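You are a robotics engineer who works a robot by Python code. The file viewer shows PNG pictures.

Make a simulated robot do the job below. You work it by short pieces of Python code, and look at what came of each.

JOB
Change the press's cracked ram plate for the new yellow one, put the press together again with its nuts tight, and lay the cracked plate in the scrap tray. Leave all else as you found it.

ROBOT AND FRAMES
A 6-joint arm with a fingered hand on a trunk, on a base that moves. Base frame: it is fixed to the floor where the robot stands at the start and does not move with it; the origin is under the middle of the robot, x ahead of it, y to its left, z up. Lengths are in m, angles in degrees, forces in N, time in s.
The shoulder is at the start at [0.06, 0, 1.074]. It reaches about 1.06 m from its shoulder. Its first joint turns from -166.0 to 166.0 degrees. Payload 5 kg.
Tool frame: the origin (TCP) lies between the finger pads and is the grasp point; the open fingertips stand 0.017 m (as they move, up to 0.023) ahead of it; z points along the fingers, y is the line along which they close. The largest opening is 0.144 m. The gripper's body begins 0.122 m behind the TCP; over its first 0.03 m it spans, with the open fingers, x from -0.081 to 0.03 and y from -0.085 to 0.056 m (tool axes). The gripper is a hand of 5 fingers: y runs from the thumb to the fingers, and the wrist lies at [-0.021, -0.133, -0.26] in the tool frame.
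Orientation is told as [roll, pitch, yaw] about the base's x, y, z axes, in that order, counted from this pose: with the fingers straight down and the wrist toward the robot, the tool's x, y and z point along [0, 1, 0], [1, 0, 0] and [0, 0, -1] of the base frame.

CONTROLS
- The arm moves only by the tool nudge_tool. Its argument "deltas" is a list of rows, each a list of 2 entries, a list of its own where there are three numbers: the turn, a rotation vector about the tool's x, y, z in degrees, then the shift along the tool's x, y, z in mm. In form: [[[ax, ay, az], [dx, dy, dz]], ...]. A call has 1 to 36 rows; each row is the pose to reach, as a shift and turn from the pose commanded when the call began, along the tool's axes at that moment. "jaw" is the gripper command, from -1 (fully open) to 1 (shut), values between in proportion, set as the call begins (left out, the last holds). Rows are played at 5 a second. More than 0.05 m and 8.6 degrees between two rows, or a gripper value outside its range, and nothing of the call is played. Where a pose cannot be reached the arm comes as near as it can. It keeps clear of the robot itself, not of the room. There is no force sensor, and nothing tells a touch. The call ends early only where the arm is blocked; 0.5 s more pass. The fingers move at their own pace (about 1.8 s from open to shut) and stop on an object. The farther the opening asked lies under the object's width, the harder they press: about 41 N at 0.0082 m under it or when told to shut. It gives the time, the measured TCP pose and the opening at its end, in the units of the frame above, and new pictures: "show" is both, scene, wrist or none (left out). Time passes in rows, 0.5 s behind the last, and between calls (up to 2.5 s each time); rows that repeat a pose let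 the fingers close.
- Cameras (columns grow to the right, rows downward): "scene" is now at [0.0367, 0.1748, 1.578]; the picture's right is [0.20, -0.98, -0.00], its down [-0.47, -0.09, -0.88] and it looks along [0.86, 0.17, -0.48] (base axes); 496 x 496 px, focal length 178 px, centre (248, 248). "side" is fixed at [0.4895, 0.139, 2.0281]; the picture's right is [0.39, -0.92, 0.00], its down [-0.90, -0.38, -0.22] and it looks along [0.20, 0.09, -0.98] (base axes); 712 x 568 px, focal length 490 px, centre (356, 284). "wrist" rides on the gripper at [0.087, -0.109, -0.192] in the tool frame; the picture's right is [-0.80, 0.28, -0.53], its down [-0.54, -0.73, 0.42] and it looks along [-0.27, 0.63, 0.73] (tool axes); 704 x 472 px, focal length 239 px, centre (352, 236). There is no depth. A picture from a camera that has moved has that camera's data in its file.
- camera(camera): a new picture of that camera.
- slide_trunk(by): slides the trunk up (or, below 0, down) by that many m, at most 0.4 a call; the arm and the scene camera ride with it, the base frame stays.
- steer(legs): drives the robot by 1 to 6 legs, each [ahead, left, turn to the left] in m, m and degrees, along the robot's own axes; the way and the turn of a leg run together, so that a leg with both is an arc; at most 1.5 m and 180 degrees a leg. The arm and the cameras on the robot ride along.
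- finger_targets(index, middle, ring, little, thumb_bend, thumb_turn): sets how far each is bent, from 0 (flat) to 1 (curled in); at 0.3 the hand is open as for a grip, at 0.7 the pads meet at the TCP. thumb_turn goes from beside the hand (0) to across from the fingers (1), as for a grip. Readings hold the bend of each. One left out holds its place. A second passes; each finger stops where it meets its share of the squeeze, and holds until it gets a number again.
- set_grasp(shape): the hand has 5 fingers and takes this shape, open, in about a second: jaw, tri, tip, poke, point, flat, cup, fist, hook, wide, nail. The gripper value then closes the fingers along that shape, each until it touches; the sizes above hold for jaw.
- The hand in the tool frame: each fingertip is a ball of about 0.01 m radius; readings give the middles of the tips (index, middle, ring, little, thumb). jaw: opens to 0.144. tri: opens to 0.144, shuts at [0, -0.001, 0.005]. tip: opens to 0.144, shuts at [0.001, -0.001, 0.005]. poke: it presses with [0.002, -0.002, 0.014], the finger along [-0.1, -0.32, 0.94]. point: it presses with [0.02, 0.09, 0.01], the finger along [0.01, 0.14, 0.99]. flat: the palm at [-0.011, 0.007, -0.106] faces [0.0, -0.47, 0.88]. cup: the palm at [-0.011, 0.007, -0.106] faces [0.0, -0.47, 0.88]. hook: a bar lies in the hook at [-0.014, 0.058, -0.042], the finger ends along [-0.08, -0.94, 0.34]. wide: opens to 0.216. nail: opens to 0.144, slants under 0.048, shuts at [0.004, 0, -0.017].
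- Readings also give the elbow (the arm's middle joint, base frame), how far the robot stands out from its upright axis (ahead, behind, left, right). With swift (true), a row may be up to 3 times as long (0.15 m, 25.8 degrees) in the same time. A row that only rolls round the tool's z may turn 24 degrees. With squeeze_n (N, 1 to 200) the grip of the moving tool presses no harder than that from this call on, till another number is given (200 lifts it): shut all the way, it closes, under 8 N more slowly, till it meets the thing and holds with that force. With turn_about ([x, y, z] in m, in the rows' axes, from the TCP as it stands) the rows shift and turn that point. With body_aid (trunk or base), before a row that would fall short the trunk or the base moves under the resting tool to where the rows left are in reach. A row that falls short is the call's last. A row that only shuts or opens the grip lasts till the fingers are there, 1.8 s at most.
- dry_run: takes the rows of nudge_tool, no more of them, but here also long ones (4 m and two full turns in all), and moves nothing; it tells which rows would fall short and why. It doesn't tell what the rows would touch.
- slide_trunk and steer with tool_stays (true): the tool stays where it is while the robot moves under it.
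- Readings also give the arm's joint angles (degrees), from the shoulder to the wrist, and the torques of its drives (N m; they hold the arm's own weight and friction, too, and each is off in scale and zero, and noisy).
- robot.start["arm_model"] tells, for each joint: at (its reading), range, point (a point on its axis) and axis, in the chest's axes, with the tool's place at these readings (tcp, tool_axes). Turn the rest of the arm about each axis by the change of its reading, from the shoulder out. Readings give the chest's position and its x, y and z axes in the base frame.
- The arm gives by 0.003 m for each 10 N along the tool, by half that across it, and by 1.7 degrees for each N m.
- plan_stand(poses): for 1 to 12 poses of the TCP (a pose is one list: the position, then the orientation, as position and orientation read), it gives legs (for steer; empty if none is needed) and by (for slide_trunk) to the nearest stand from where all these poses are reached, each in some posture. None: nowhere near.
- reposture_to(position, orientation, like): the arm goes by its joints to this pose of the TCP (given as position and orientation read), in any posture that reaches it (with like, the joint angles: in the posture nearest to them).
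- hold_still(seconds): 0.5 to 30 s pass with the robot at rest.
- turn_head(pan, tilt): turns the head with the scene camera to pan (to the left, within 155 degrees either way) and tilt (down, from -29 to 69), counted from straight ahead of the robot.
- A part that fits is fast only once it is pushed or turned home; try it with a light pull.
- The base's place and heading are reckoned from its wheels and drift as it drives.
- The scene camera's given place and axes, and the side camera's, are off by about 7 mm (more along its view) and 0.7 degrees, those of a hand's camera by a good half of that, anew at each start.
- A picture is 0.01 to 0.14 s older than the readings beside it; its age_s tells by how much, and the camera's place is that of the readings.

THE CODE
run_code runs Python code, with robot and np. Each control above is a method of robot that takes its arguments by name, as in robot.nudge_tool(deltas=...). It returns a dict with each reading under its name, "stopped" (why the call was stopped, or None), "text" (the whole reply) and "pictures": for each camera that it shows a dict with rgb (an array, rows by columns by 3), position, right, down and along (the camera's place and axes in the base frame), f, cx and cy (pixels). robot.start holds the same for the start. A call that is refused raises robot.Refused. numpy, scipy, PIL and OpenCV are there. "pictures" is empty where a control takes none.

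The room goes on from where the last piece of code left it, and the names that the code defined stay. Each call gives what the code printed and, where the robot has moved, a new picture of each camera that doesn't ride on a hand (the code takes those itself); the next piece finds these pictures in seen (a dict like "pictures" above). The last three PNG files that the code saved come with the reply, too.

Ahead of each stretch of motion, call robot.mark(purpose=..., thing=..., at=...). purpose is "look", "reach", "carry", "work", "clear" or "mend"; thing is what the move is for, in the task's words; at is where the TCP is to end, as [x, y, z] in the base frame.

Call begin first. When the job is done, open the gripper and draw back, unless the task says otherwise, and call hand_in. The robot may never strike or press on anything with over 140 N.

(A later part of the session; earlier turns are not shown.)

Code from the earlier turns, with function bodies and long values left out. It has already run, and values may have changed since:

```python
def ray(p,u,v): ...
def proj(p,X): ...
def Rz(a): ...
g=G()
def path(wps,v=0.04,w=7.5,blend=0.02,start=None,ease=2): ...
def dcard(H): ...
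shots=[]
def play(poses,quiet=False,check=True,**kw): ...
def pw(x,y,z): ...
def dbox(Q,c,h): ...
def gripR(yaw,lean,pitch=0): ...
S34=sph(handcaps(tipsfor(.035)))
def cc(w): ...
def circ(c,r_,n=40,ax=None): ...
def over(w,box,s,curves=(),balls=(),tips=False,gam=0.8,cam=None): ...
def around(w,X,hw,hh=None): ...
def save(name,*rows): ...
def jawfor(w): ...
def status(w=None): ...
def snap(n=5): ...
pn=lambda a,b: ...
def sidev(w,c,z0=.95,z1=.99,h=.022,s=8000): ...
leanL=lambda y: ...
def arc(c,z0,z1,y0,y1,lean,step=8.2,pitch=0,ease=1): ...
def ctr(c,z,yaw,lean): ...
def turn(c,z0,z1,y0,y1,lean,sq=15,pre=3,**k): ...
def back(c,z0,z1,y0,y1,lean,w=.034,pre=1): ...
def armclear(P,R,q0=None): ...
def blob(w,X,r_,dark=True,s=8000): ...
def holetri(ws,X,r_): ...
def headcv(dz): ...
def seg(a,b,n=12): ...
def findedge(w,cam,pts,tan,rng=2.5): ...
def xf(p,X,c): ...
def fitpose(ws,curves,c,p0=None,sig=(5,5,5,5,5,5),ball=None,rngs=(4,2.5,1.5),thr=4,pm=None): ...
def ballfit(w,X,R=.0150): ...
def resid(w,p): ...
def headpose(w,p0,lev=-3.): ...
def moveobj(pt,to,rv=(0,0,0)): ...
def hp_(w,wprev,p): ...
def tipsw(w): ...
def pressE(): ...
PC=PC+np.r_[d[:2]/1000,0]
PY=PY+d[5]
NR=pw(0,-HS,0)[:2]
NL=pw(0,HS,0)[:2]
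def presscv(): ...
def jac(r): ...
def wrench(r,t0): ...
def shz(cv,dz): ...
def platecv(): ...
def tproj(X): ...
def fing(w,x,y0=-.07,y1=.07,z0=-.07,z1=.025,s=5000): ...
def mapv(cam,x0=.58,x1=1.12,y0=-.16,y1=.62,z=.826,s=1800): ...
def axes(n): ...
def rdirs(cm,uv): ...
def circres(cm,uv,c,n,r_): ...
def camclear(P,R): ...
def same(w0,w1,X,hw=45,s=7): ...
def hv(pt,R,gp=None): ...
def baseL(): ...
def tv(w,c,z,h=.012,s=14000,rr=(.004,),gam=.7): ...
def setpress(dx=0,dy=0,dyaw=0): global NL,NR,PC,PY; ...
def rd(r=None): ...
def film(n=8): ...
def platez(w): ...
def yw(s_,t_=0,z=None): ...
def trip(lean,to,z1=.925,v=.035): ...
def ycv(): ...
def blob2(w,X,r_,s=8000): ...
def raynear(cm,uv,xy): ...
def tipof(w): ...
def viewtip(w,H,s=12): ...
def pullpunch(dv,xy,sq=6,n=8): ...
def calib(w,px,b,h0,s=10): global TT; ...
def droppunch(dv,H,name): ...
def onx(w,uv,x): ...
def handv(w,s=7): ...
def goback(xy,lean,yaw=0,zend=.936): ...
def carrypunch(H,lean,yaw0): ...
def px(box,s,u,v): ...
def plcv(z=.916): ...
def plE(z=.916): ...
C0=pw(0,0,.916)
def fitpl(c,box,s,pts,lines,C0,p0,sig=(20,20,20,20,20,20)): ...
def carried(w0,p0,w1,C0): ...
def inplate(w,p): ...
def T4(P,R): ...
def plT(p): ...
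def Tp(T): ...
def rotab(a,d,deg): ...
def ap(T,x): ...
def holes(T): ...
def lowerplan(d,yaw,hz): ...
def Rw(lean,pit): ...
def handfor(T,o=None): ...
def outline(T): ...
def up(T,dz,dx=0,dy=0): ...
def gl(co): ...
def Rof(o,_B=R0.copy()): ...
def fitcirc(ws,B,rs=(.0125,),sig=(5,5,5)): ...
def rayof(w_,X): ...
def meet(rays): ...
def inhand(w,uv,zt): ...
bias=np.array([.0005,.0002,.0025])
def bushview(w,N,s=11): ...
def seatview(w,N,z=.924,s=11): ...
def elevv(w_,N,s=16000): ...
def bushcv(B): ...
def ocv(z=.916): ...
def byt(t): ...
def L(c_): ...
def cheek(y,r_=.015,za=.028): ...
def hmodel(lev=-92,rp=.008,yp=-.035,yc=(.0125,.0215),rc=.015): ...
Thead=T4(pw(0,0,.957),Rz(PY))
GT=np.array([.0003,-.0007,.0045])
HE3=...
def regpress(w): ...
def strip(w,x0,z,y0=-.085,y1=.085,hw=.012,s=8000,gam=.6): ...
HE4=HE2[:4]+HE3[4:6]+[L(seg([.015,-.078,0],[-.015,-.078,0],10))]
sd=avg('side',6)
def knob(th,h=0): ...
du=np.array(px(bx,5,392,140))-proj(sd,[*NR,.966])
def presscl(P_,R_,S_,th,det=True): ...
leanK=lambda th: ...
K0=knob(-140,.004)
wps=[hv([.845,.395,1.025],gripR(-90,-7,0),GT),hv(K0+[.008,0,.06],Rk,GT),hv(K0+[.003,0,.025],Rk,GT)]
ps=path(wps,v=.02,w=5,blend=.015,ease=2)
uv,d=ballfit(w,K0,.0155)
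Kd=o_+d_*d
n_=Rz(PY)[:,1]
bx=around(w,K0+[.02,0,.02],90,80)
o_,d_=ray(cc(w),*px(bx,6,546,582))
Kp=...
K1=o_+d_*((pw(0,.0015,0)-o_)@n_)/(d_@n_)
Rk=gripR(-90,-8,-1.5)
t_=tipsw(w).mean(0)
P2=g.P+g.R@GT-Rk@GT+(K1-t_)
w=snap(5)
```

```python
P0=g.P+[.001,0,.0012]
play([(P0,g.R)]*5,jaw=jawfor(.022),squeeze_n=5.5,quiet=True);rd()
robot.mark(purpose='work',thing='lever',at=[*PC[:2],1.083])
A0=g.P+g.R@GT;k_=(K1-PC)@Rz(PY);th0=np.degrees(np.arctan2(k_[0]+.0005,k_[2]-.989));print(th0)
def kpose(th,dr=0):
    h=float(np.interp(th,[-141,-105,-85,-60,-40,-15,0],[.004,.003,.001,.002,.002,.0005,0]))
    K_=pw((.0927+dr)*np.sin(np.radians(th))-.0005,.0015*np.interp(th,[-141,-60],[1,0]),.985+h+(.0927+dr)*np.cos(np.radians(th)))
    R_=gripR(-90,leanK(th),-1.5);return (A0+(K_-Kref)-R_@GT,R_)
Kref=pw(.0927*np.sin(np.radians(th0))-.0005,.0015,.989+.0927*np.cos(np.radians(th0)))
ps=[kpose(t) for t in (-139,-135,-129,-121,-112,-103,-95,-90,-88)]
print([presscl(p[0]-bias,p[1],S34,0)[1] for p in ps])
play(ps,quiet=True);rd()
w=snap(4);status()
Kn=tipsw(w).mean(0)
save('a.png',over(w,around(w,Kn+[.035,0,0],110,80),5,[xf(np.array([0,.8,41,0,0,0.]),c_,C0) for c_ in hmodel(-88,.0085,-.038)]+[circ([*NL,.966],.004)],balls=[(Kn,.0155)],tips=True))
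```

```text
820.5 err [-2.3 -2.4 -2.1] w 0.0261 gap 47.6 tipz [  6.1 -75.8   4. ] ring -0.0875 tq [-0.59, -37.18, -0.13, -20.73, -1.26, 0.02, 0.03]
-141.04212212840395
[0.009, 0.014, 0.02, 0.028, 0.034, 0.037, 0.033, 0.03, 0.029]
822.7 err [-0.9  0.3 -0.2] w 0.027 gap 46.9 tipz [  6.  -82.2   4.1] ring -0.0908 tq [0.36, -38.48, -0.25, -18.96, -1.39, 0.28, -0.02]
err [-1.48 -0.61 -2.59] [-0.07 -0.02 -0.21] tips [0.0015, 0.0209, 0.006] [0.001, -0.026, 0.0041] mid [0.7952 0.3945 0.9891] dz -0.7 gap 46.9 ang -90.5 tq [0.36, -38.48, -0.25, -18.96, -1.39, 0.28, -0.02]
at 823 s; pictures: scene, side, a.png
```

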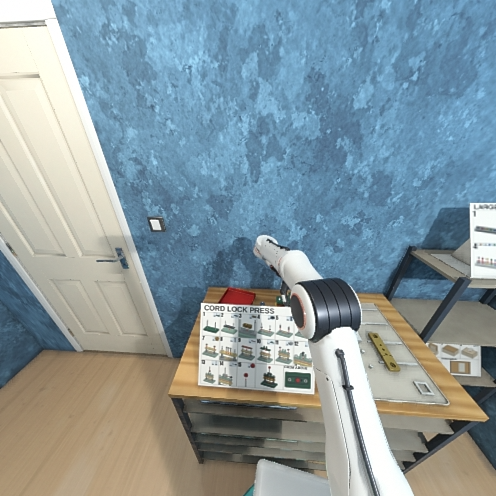

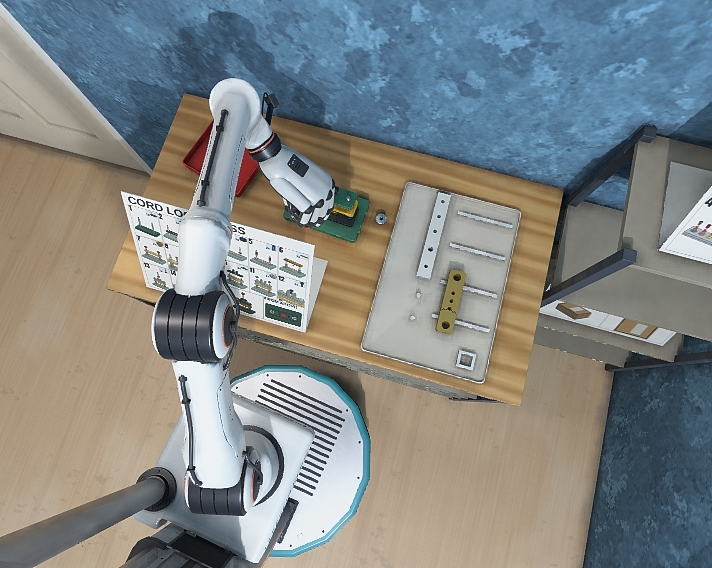

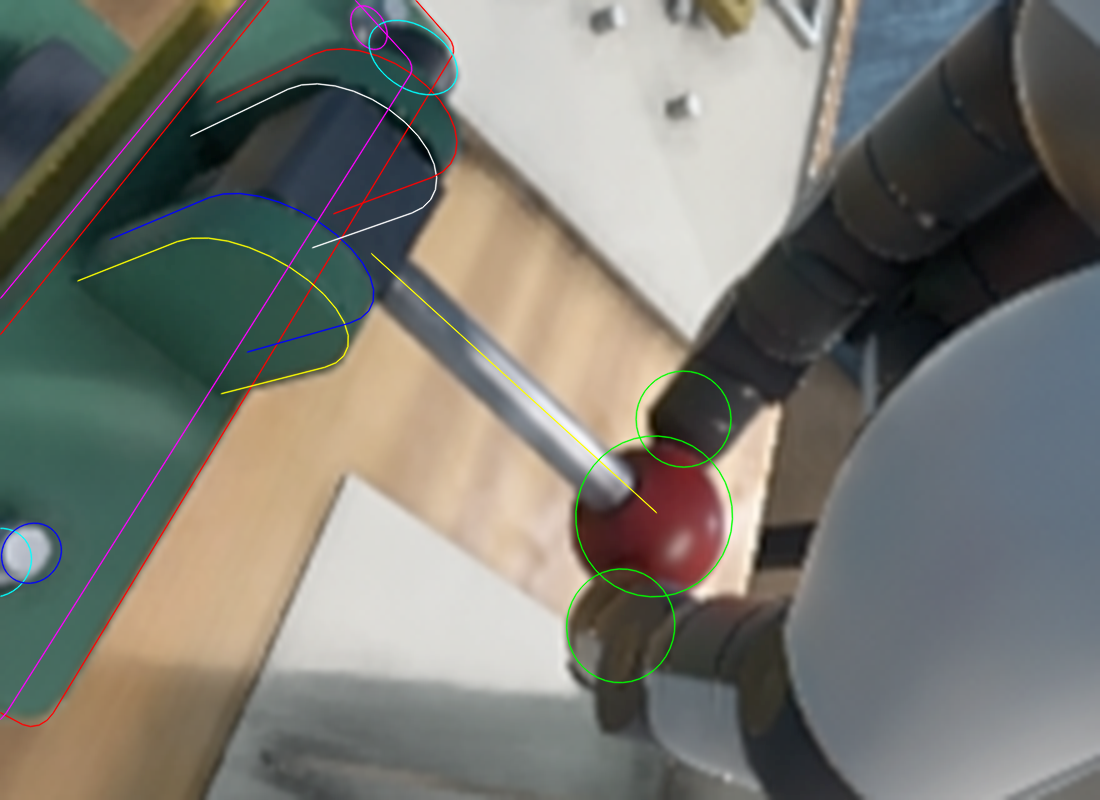

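```python
import inspect
print(g.P, g.R)
status()
```

```text
[0.7974 0.3927 0.997 ] [[ 0.9339  0.0558 -0.3532]
 [ 0.0429 -0.9981 -0.0442]
 [-0.355   0.0262 -0.9345]]
err [-1.48 -0.61 -2.59] [-0.07 -0.02 -0.21] tips [0.0015, 0.0209, 0.006] [0.001, -0.026, 0.0041] mid [0.7952 0.3945 0.9891] dz -0.7 gap 46.9 ang -90.5 tq [0.36, -38.48, -0.25, -18.96, -1.39, 0.28, -0.02]
at 823 s; pictures: none, as the robot has not moved
```

```python
ths=[-83,-75,-66,-57,-48,-39,-31,-25]
ps=[kpose(t) for t in ths]
print(np.round([p[0] for p in ps],4))
robot.mark(purpose="work",thing="lever",at=[float(v) for v in ps[-1][0]])
r=play(ps)
w=snap();status()
th=-25
save('a.png',over(w,(150,60,560,400),2.4,balls=[(knob(th,.001),.0155)],tips=True))
```

```text
[[0.798  0.3926 1.0048]
 [0.8006 0.3926 1.0178]
 [0.8054 0.3927 1.0319]
 [0.8121 0.393  1.045 ]
 [0.8207 0.3935 1.0566]
 [0.8311 0.3941 1.0666]
 [0.8415 0.3946 1.0735]
 [0.8499 0.3951 1.0777]]
t 824.8 pos [0.8478 0.3948 1.0764] ori [-9.5, -1.5, -86.8] w 0.0231 err mm [-2.1 -0.3 -1.3] deg [-0.   0.1  0. ] stop None
err [-3.06 -0.87 -2.32] [ 0.13  0.16 -0.17] tips [0.0005, 0.0216, 0.0059] [0.0003, -0.022, 0.0039] mid [0.8464 0.3943 1.0705] dz -1.0 gap 43.6 ang -90.3 tq [0.25, -38.61, -0.3, -20.91, -1.78, -0.96, 0.0]
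at 825 s; pictures: scene, side, a.png
```

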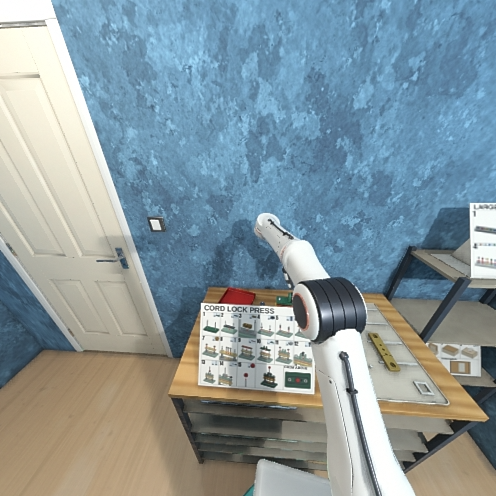

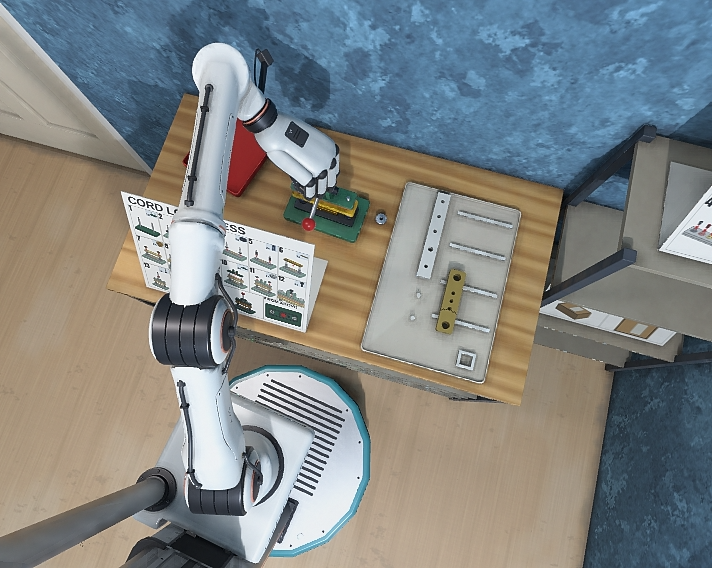

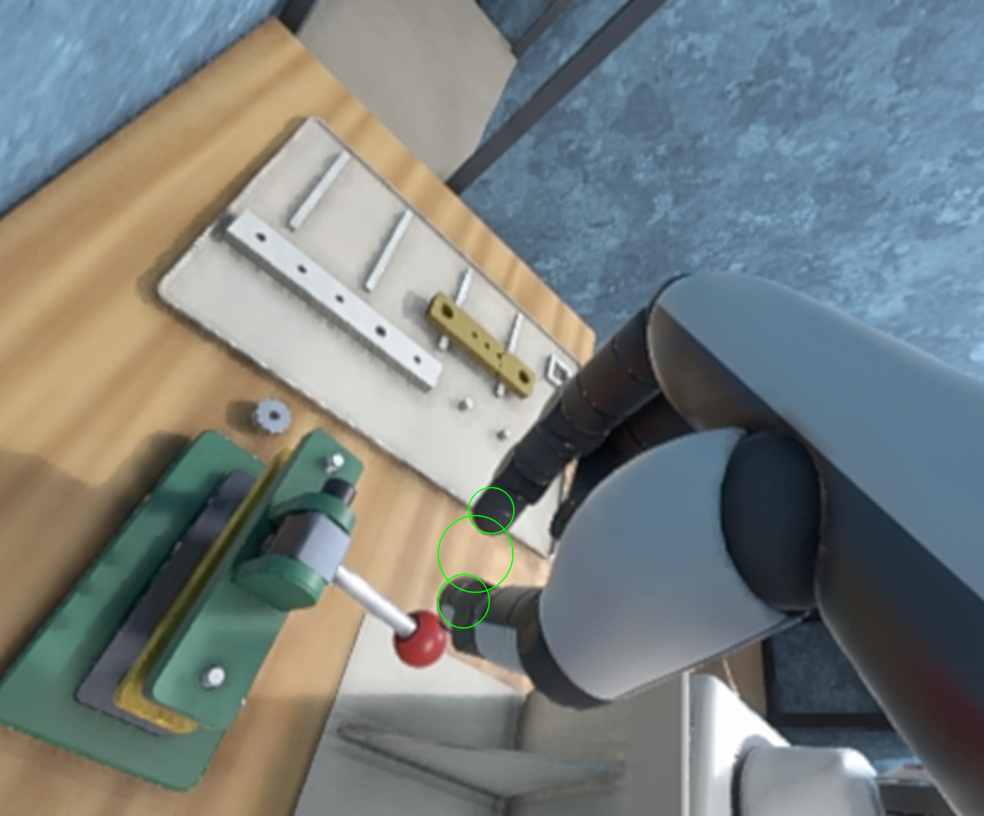

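```python
w=shots[-1];w0=shots[-2]
b=around(w,pw(-.03,0,.975),90,75)
b0=around(w0,pw(-.03,0,.975),90,75)
save('a.png',[over(w,b,5.5),over(w,b,5.5,curves=hmodel(-88,.0085,-.038) if isinstance(hmodel(-88,.0085,-.038),list) else [],balls=[(knob(-88),.0155)])],[over(w0,b0,5.5)])
```

```text
at 825 s; pictures: a.png
```

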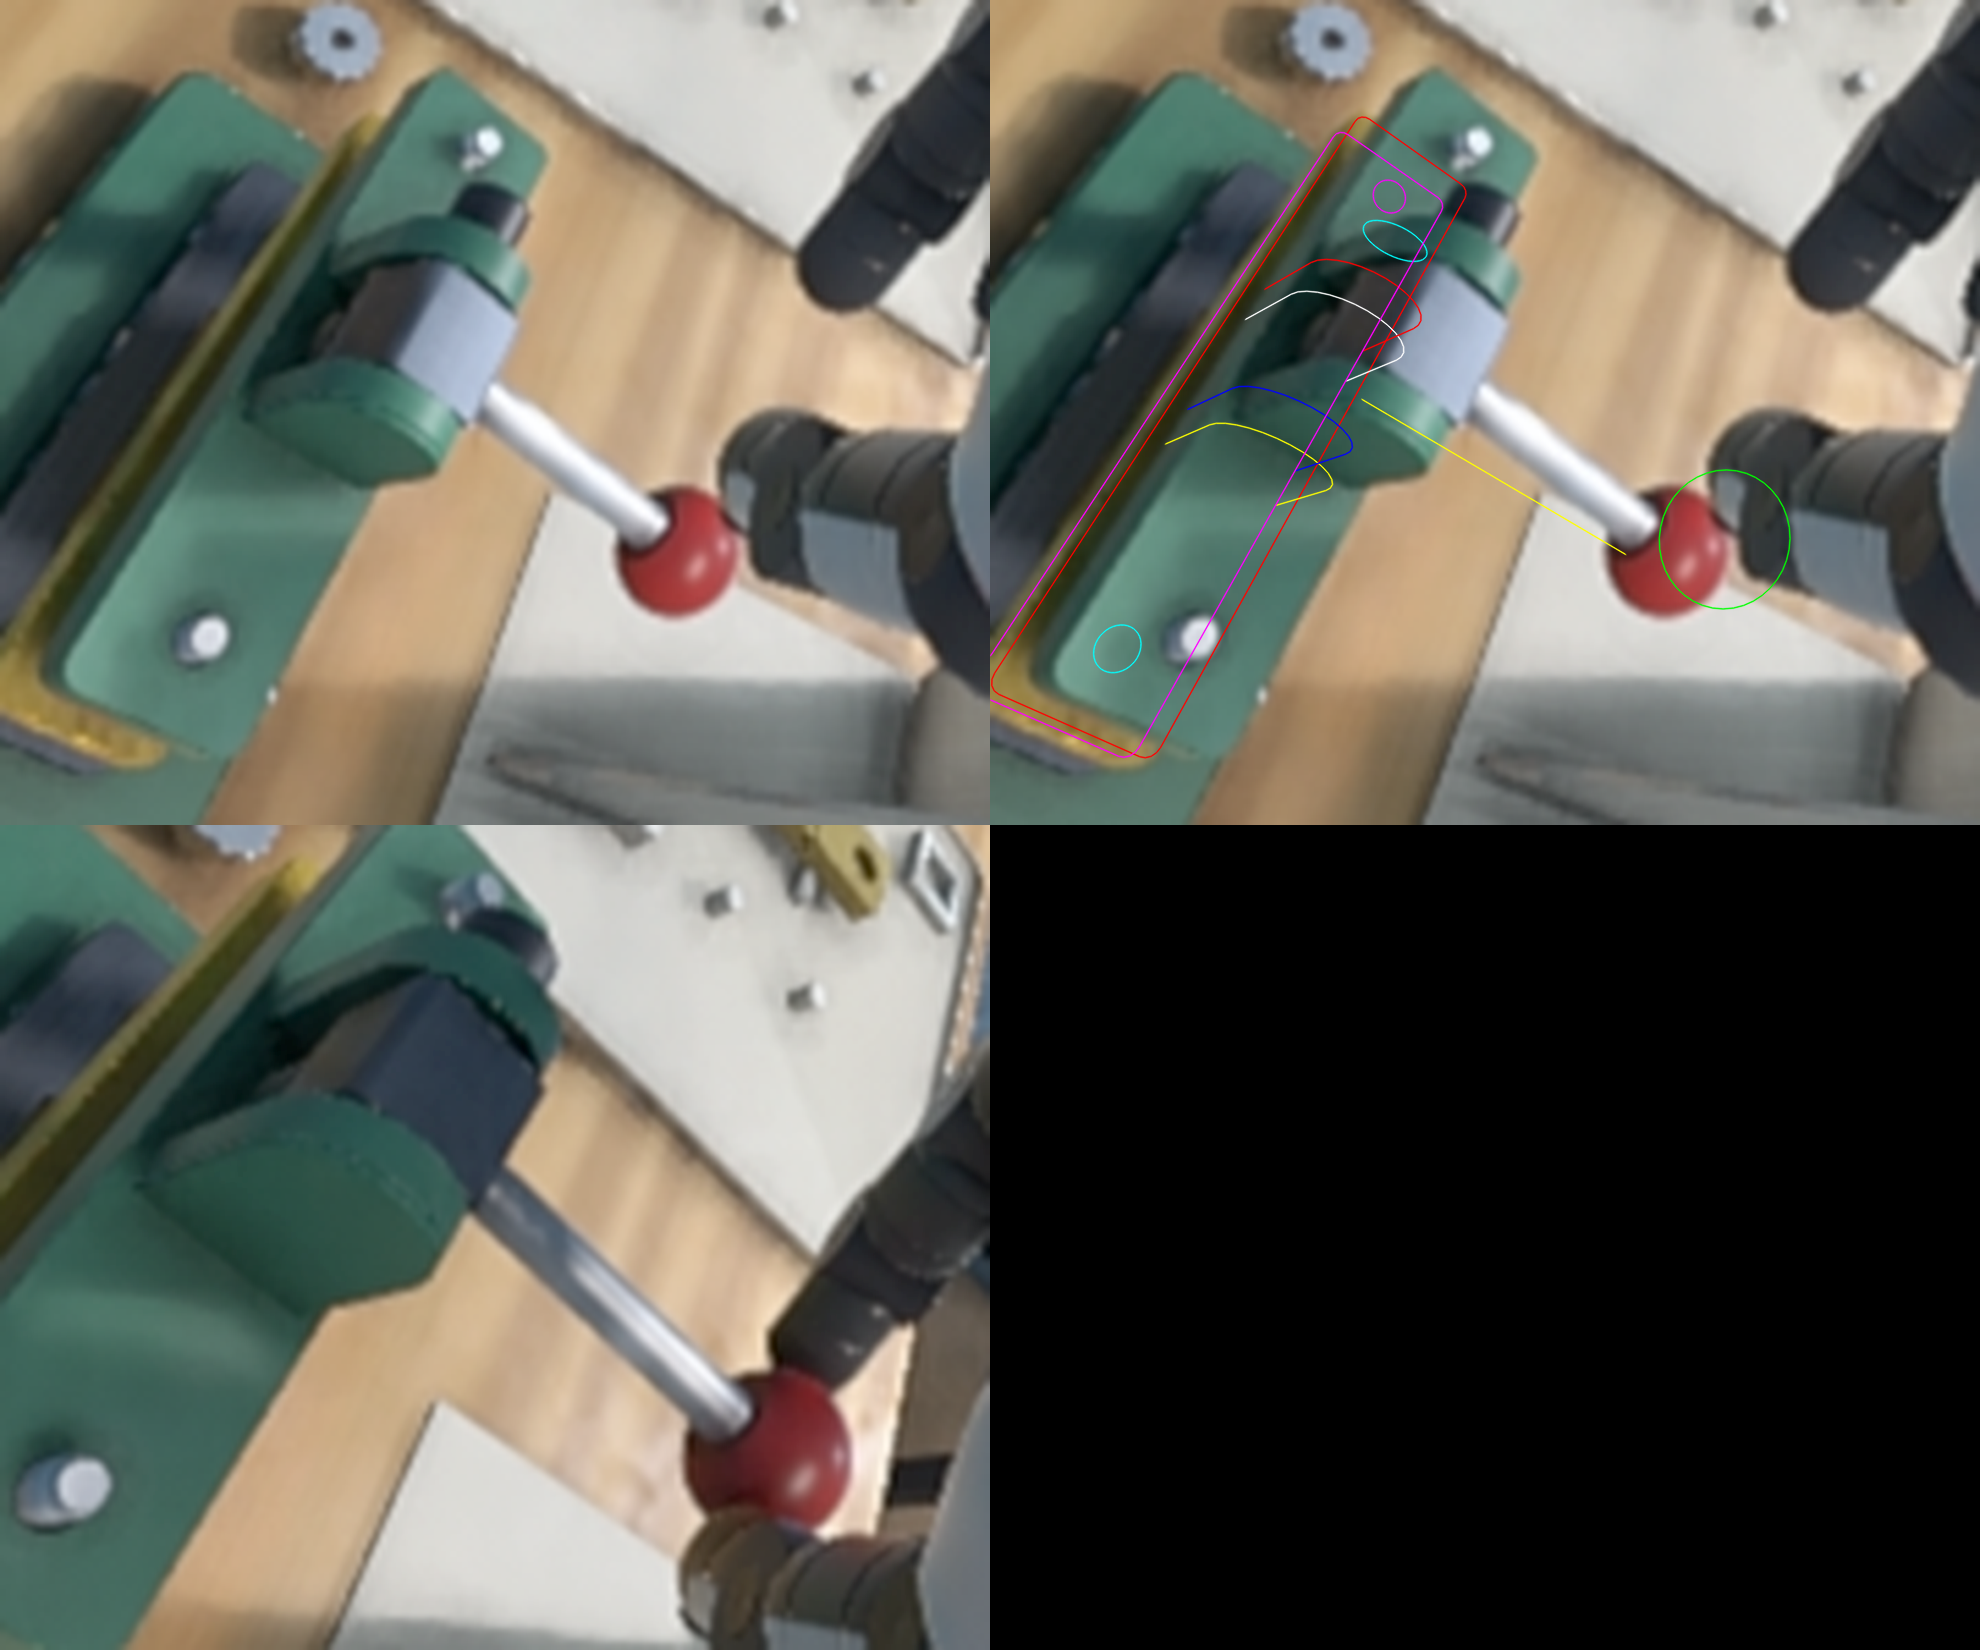

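```python
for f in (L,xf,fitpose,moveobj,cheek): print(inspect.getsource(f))
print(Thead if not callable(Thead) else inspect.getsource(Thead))
uv,d=ballfit(w,knob(-100),.0155);cam=cc(w);dr=ray(cam,uv) if True else None
print(uv,d,dr)
for th in range(-145,-80,5): print(th,proj(cam,knob(th)),np.linalg.norm(knob(th)-cam['position']))
```

```text
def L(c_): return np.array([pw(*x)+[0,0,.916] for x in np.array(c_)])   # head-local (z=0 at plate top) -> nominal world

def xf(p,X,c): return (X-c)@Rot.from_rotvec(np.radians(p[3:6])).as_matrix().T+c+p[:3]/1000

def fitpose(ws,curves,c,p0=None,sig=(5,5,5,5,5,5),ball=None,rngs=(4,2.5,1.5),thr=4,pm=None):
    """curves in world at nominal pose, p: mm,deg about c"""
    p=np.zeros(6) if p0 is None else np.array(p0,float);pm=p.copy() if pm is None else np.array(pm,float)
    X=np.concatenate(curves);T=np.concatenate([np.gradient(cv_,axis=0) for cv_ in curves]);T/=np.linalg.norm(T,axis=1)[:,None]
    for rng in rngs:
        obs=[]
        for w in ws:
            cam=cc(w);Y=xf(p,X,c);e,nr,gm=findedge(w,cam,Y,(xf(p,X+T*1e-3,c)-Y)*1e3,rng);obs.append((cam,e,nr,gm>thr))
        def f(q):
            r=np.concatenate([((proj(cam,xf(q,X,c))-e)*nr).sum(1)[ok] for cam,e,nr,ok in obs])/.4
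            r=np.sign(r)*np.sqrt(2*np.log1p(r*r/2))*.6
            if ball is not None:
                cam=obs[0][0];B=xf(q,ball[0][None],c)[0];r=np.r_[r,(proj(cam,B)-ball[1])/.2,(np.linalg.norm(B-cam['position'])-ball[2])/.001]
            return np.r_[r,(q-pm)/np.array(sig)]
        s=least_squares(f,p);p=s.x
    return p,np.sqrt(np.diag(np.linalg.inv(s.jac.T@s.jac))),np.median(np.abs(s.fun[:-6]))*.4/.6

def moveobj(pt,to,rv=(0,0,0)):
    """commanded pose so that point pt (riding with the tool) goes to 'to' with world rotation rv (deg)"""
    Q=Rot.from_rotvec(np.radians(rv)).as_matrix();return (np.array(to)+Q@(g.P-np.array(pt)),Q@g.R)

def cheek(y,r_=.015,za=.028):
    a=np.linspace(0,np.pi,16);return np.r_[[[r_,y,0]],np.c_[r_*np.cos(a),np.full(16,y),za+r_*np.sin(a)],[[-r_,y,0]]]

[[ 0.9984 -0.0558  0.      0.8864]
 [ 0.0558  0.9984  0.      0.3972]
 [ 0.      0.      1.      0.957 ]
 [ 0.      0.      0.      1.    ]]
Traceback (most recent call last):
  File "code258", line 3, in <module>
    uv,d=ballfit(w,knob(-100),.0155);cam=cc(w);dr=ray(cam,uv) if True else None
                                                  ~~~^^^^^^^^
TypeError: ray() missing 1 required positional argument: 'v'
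at 825 s; pictures: none, as the robot has not moved
```

```python
uv,d=ballfit(w,knob(-100),.0155);cam=cc(w)
print(uv,d)
for th in range(-145,-80,5): print(th,proj(cam,knob(th)),np.linalg.norm(knob(th)-cam['position']))
hm=lambda lev:[c_+[0,0,.041] for c_ in hmodel(lev,.0085,-.038)]
dr=ray(cam,*uv);dr=dr[1] if isinstance(dr,tuple) else dr
X=cam['position']+dr/np.linalg.norm(dr)*d;print(X,(X-np.array([*PC[:2],0]))@Rz(PY))
save('a.png',[over(w,b,5.5),over(w,b,5.5,curves=hm(-110),balls=[(knob(-110),.0155)])],[over(w0,b0,5.5),over(w0,b0,5.5,curves=hm(-88),balls=[(knob(-88),.0155)])])
```

```text
[325.3507 326.399 ] 0.42456386003343866
-145 [281.7821 316.4522] 0.3818838375221901
-140 [286.955  318.1232] 0.3798968665649021
-135 [292.0905 319.6135] 0.3774239133713348
-130 [297.1726 320.9164] 0.3744743811250657
-125 [302.1842 322.0249] 0.37105964861818264
-120 [307.1075 322.9315] 0.36719312029944445
-115 [311.9237 323.6282] 0.36289028739677803
-110 [316.6121 324.1062] 0.3581688013538989
-105 [321.1507 324.3563] 0.3530485609657105
-100 [325.5155 324.3689] 0.3475518146998914
-95 [329.6803 324.134 ] 0.34170327972306797
-90 [333.6167 323.6411] 0.3355302790650939
-85 [337.2938 322.8797] 0.329062898090105
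[0.7566 0.3678 0.9068] [-0.1313 -0.0221  0.9068]
at 825 s; pictures: a.png
```

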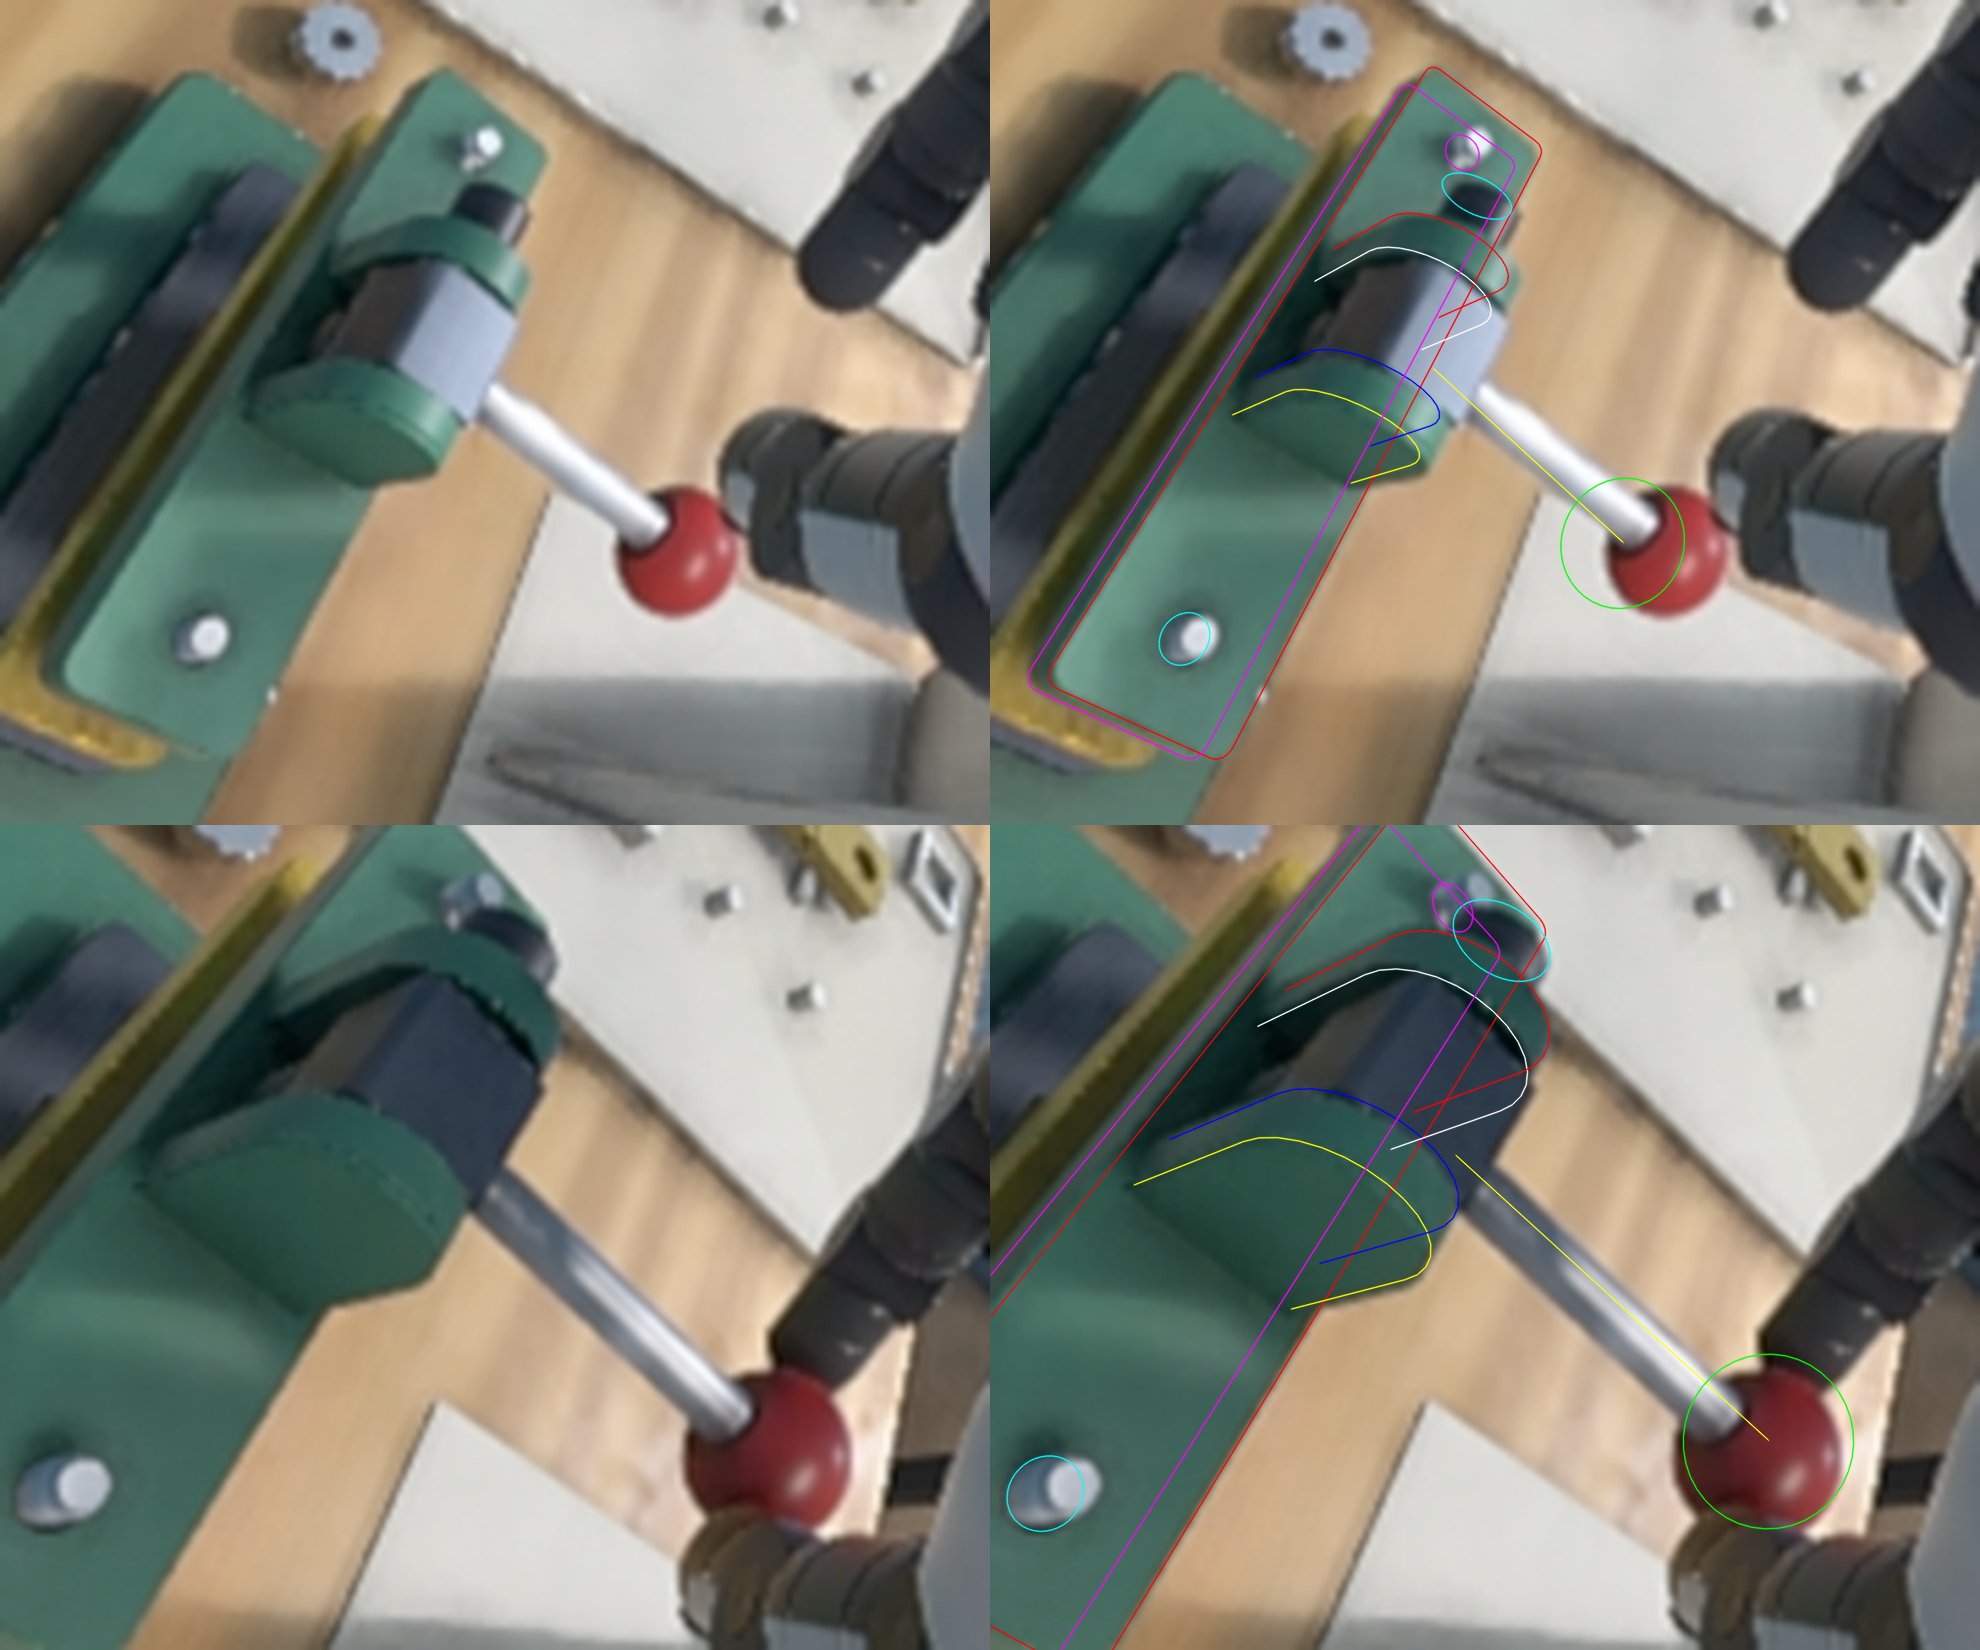

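```python
print(type(HE3),len(HE3),type(HE4),len(HE4))
print([np.round(c_[[0,-1]]-[*PC[:2],0],4).tolist() for c_ in HE4])
for s_ in shots[-9:]: print(s_['r'].get('time',s_['r'].get('clock')), np.round(s_['pose'][0],4) if isinstance(s_['pose'],(tuple,list)) else s_['pose'], s_['r']['joint torques'])
print(g.log[-3:])
```

```text
<class 'list'> 7 <class 'list'> 7
[[[0.0231, -0.0728, 0.916], [0.0206, -0.0289, 0.916]], [[0.0173, 0.031, 0.916], [0.0148, 0.0749, 0.916]], [[-0.0209, 0.0339, 0.916], [-0.0223, 0.0588, 0.916]], [[-0.0162, -0.051, 0.916], [-0.0148, -0.0749, 0.916]], [[0.0231, -0.0728, 0.902], [0.0206, -0.0289, 0.902]], [[0.0173, 0.031, 0.902], [0.0148, 0.0749, 0.902]], [[0.0193, -0.077, 0.916], [-0.0106, -0.0787, 0.916]]]
805.1 [0.8834 0.3893 1.0173] [0.84, -47.03, -0.65, -27.92, -3.17, -0.97, 0.19]
805.1 [0.8834 0.3893 1.0173] [0.84, -47.03, -0.65, -27.92, -3.17, -0.97, 0.19]
810.0 [0.8831 0.3889 1.0037] [1.21, -47.62, -0.33, -26.97, -3.32, -0.69, 0.19]
811.8 [0.8825 0.389  0.9923] [1.62, -39.67, -0.81, -21.64, -2.42, -0.61, 0.05]
815.9 [0.884  0.3894 1.0352] [0.97, -38.59, -0.46, -22.41, -2.08, -0.74, 0.06]
818.0 [0.8296 0.3926 0.9483] [0.39, -38.31, -0.99, -19.69, -1.58, -0.17, 0.14]
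819.0 [0.828  0.3943 0.9198] [1.4, -38.59, -0.7, -20.16, -1.57, -0.02, 0.05]
822.7 [0.7965 0.393  0.9968] [0.36, -38.48, -0.25, -18.96, -1.39, 0.28, -0.02]
824.8 [0.8478 0.3948 1.0764] [0.25, -38.61, -0.3, -20.91, -1.78, -0.96, 0.0]
[(array([0.8306, 0.3955, 0.9245]), array([[ 0.9889,  0.0558, -0.1375],
       [ 0.0516, -0.9981, -0.0336],
       [-0.1391,  0.0262, -0.9899]]), {'stopped': None, 'text': "clock: 820.5\nposition: [0.8283, 0.3931, 0.9224]\norientation: [-8.0, -1.5, -86.8]\nwidth: 0.0261\nshape: tip\nbend: [0.62, 0.97, 0.99, 1.0, 0.61, 1.0]\nfingertips: [[0.0003, 0.0214, 0.0061], [-0.011, -0.005, -0.0758], [-0.0351, -0.0091, -0.0875], [-0.0507, -0.0093, -0.0956], [-0.0002, -0.0262, 0.004]]\njoint angles: [-21.9, 37.2, 0.0, 79.8, -65.9, 102.8, 83.5]\njoint torques: [-0.59, -37.18, -0.13, -20.73, -1.26, 0.02, 0.03]\nelbow: [0.4784, 0.3944, 1.3319]\njoints allow a turn about the tool's z of: [50.0, -90.0]\ntrunk travel left (down, up): [-0.484, 0.106]\nrobot x, y, heading: [0.1884, 0.3039, -0.4]\nstands out: [0.764, 0.319, 0.319, 0.319]\nchest position: [0.1915, 0.3044, 1.0727]\nchest axes: [[1.0, -0.0053, -0.0014], [0.0053, 1.0, -0.0009], [0.0014, 0.0008, 1.0]]\nhead pan, tilt: [11.3, 28.6]", 'clock': 820.5, 'position': [0.8283, 0.3931, 0.9224], 'orientation': [-8.0, -1.5, -86.8], 'width': 0.0261, 'shape': 'tip', 'bend': [0.62, 0.97, 0.99, 1.0, 0.61, 1.0], 'fingertips': [[0.0003, 0.0214, 0.0061], [-0.011, -0.005, -0.0758], [-0.0351, -0.0091, -0.0875], [-0.0507, -0.0093, -0.0956], [-0.0002, -0.0262, 0.004]], 'joint angles': [-21.9, 37.2, 0.0, 79.8, -65.9, 102.8, 83.5], 'joint torques': [-0.59, -37.18, -0.13, -20.73, -1.26, 0.02, 0.03], 'elbow': [0.4784, 0.3944, 1.3319], "joints allow a turn about the tool's z of": [50.0, -90.0], 'trunk travel left (down, up)': [-0.484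, 0.106], 'robot x, y, heading': [0.1884, 0.3039, -0.4], 'stands out': [0.764, 0.319, 0.319, 0.319], 'chest position': [0.1915, 0.3044, 1.0727], 'chest axes': [[1.0, -0.0053, -0.0014], [0.0053, 1.0, -0.0009], [0.0014, 0.0008, 1.0]], 'head pan, tilt': [11.3, 28.6]}), (array([0.7974, 0.3927, 0.997 ]), array([[ 0.9339,  0.0558, -0.3532],
       [ 0.0429, -0.9981, -0.0442],
       [-0.355 ,  0.0262, -0.9345]]), {'stopped': None, 'text': "clock: 822.7\nposition: [0.7965, 0.393, 0.9968]\norientation: [-20.9, -1.6, -86.8]\nwidth: 0.027\nshape: tip\nbend: [0.63, 1.0, 1.0, 1.0, 0.61, 1.0]\nfingertips: [[0.0015, 0.0209, 0.006], [-0.0114, -0.0037, -0.0822], [-0.0365, -0.0072, -0.0908], [-0.0517, -0.0093, -0.0989], [0.001, -0.026, 0.0041]]\njoint angles: [-21.2, 38.1, 0.0, 69.1, -77.7, 129.2, 55.8]\njoint torques: [0.36, -38.48, -0.25, -18.96, -1.39, 0.28, -0.02]\nelbow: [0.4824, 0.391, 1.3281]\njoints allow a turn about the tool's z of: [20.0, -200.0]\ntrunk travel left (down, up): [-0.484, 0.106]\nrobot x, y, heading: [0.1885, 0.3039, -0.4]\nstands out: [0.774, 0.319, 0.319, 0.319]\nchest position: [0.1918, 0.3045, 1.0727]\nchest axes: [[1.0, -0.0052, -0.0016], [0.0052, 1.0, -0.001], [0.0016, 0.001, 1.0]]\nhead pan, tilt: [11.3, 28.6]", 'clock': 822.7, 'position': [0.7965, 0.393, 0.9968], 'orientation': [-20.9, -1.6, -86.8], 'width': 0.027, 'shape': 'tip', 'bend': [0.63, 1.0, 1.0, 1.0, 0.61, 1.0], 'fingertips': [[0.0015, 0.0209, 0.006], [-0.0114, -0.0037, -0.0822], [-0.0365, -0.0072, -0.0908], [-0.0517, -0.0093, -0.0989], [0.001, -0.026, 0.0041]], 'joint angles': [-21.2, 38.1, 0.0, 69.1, -77.7, 129.2, 55.8], 'joint torques': [0.36, -38.48, -0.25, -18.96, -1.39, 0.28, -0.02], 'elbow': [0.4824, 0.391, 1.3281], "joints allow a turn about the tool's z of": [20.0, -200.0], 'trunk travel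 left (down, up)': [-0.484, 0.106], 'robot x, y, heading': [0.1885, 0.3039, -0.4], 'stands out': [0.774, 0.319, 0.319, 0.319], 'chest position': [0.1918, 0.3045, 1.0727], 'chest axes': [[1.0, -0.0052, -0.0016], [0.0052, 1.0, -0.001], [0.0016, 0.001, 1.0]], 'head pan, tilt': [11.3, 28.6]}), (array([0.8499, 0.3951, 1.0777]), array([[ 0.9852,  0.0558, -0.1621],
       [ 0.0507, -0.9981, -0.0349],
       [-0.1638,  0.0262, -0.9862]]), {'stopped': None, 'text': "clock: 824.8\nposition: [0.8478, 0.3948, 1.0764]\norientation: [-9.5, -1.5, -86.8]\nwidth: 0.0231\nshape: tip\nbend: [0.63, 0.93, 0.95, 0.96, 0.63, 1.0]\nfingertips: [[0.0005, 0.0216, 0.0059], [-0.0122, -0.0057, -0.0668], [-0.0357, -0.0096, -0.0785], [-0.0521, -0.0119, -0.0882], [0.0003, -0.022, 0.0039]]\njoint angles: [-21.1, 36.3, 0.0, 59.4, -81.9, 130.5, 54.7]\njoint torques: [0.25, -38.61, -0.3, -20.91, -1.78, -0.96, 0.0]\nelbow: [0.4748, 0.3867, 1.3353]\njoints allow a turn about the tool's z of: [10.0, -200.0]\ntrunk travel left (down, up): [-0.484, 0.106]\nrobot x, y, heading: [0.1885, 0.3039, -0.4]\nstands out: [0.789, 0.319, 0.319, 0.319]\nchest position: [0.1916, 0.3045, 1.0727]\nchest axes: [[1.0, -0.0052, -0.0015], [0.0052, 1.0, -0.001], [0.0015, 0.001, 1.0]]\nhead pan, tilt: [11.3, 28.6]", 'clock': 824.8, 'position': [0.8478, 0.3948, 1.0764], 'orientation': [-9.5, -1.5, -86.8], 'width': 0.0231, 'shape': 'tip', 'bend': [0.63, 0.93, 0.95, 0.96, 0.63, 1.0], 'fingertips': [[0.0005, 0.0216, 0.0059], [-0.0122, -0.0057, -0.0668], [-0.0357, -0.0096, -0.0785], [-0.0521, -0.0119, -0.0882], [0.0003, -0.022, 0.0039]], 'joint angles': [-21.1, 36.3, 0.0, 59.4, -81.9, 130.5, 54.7], 'joint torques': [0.25, -38.61, -0.3, -20.91, -1.78, -0.96, 0.0], 'elbow': [0.4748, 0.3867, 1.3353], "joints allow a turn about the tool's z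 of": [10.0, -200.0], 'trunk travel left (down, up)': [-0.484, 0.106], 'robot x, y, heading': [0.1885, 0.3039, -0.4], 'stands out': [0.789, 0.319, 0.319, 0.319], 'chest position': [0.1916, 0.3045, 1.0727], 'chest axes': [[1.0, -0.0052, -0.0015], [0.0052, 1.0, -0.001], [0.0015, 0.001, 1.0]], 'head pan, tilt': [11.3, 28.6]})]
at 825 s; pictures: none, as the robot has not moved
```

```python
def HL(c_): return np.array([pw(x[0],x[1],.957+x[2]) for x in np.array(c_)])
HF=[HL(seg([.019,-.072,0],[.019,-.026,0])),HL(seg([.019,.026,0],[.019,.072,0])),HL(seg([.019,-.072,-.014],[.019,.072,-.014])),
    HL(seg([-.019,.03,0],[-.019,.07,0])),HL(seg([-.019,-.072,0],[-.019,-.055,0])),HL(seg([-.014,.078,0],[.014,.078,0])),HL(seg([-.014,-.078,0],[.014,-.078,0])),
    HL(seg([-.015,.0215,0],[.015,.0215,0])),HL(seg([-.015,.0215,0.002],[-.015,.0215,.026])),HL(cheek(.0215)[1:-1]),HL(cheek(-.0215)[3:-3])]
CH=pw(0,0,.95)
res=[]
for s_ in (w0,w):
    p,sg,m=fitpose([s_],HF,CH,sig=(3,3,4,3,6,2),rngs=(5,4,2.5,1.5));print(p,sg,m);res.append(p)
full=lambda lev,p:[xf(p,c_,CH) for c_ in hm(lev)]
p=res[1]
uvb,db=ballfit(w,knob(-100),.0155)
for th in range(-110,-80,3): print(th,proj(cc(w),xf(p,knob(th)[None],CH)[0])-uvb)
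save('a.png',[over(w,b,5.5,curves=[xf(p,c_,CH) for c_ in HF]),over(w,b,5.5,curves=full(-92,p))],[over(w0,b0,5.5,curves=[xf(res[0],c_,CH) for c_ in HF])])
```

```text
[ 1.7282  3.9287  3.8894  1.4844 -1.1744 -0.3266] [0.1401 0.1838 0.3091 0.1854 0.3914 0.1242] 0.21498340154422033
[ 1.1888  2.2906  2.6644  0.3672 -4.8587 -0.025 ] [0.2427 0.3082 0.7344 0.2604 0.5922 0.1621] 0.2714461435592905
-110 [-11.9875  -0.8516]
-107 [-9.1283 -0.5313]
-104 [-6.3193 -0.2915]
-101 [-3.5655 -0.1343]
-98 [-0.872  -0.0617]
-95 [ 1.7557 -0.0759]
-92 [ 4.3118 -0.1792]
-89 [ 6.7902 -0.3738]
-86 [ 9.1846 -0.662 ]
-83 [11.4881 -1.0462]
at 825 s; pictures: a.png
```

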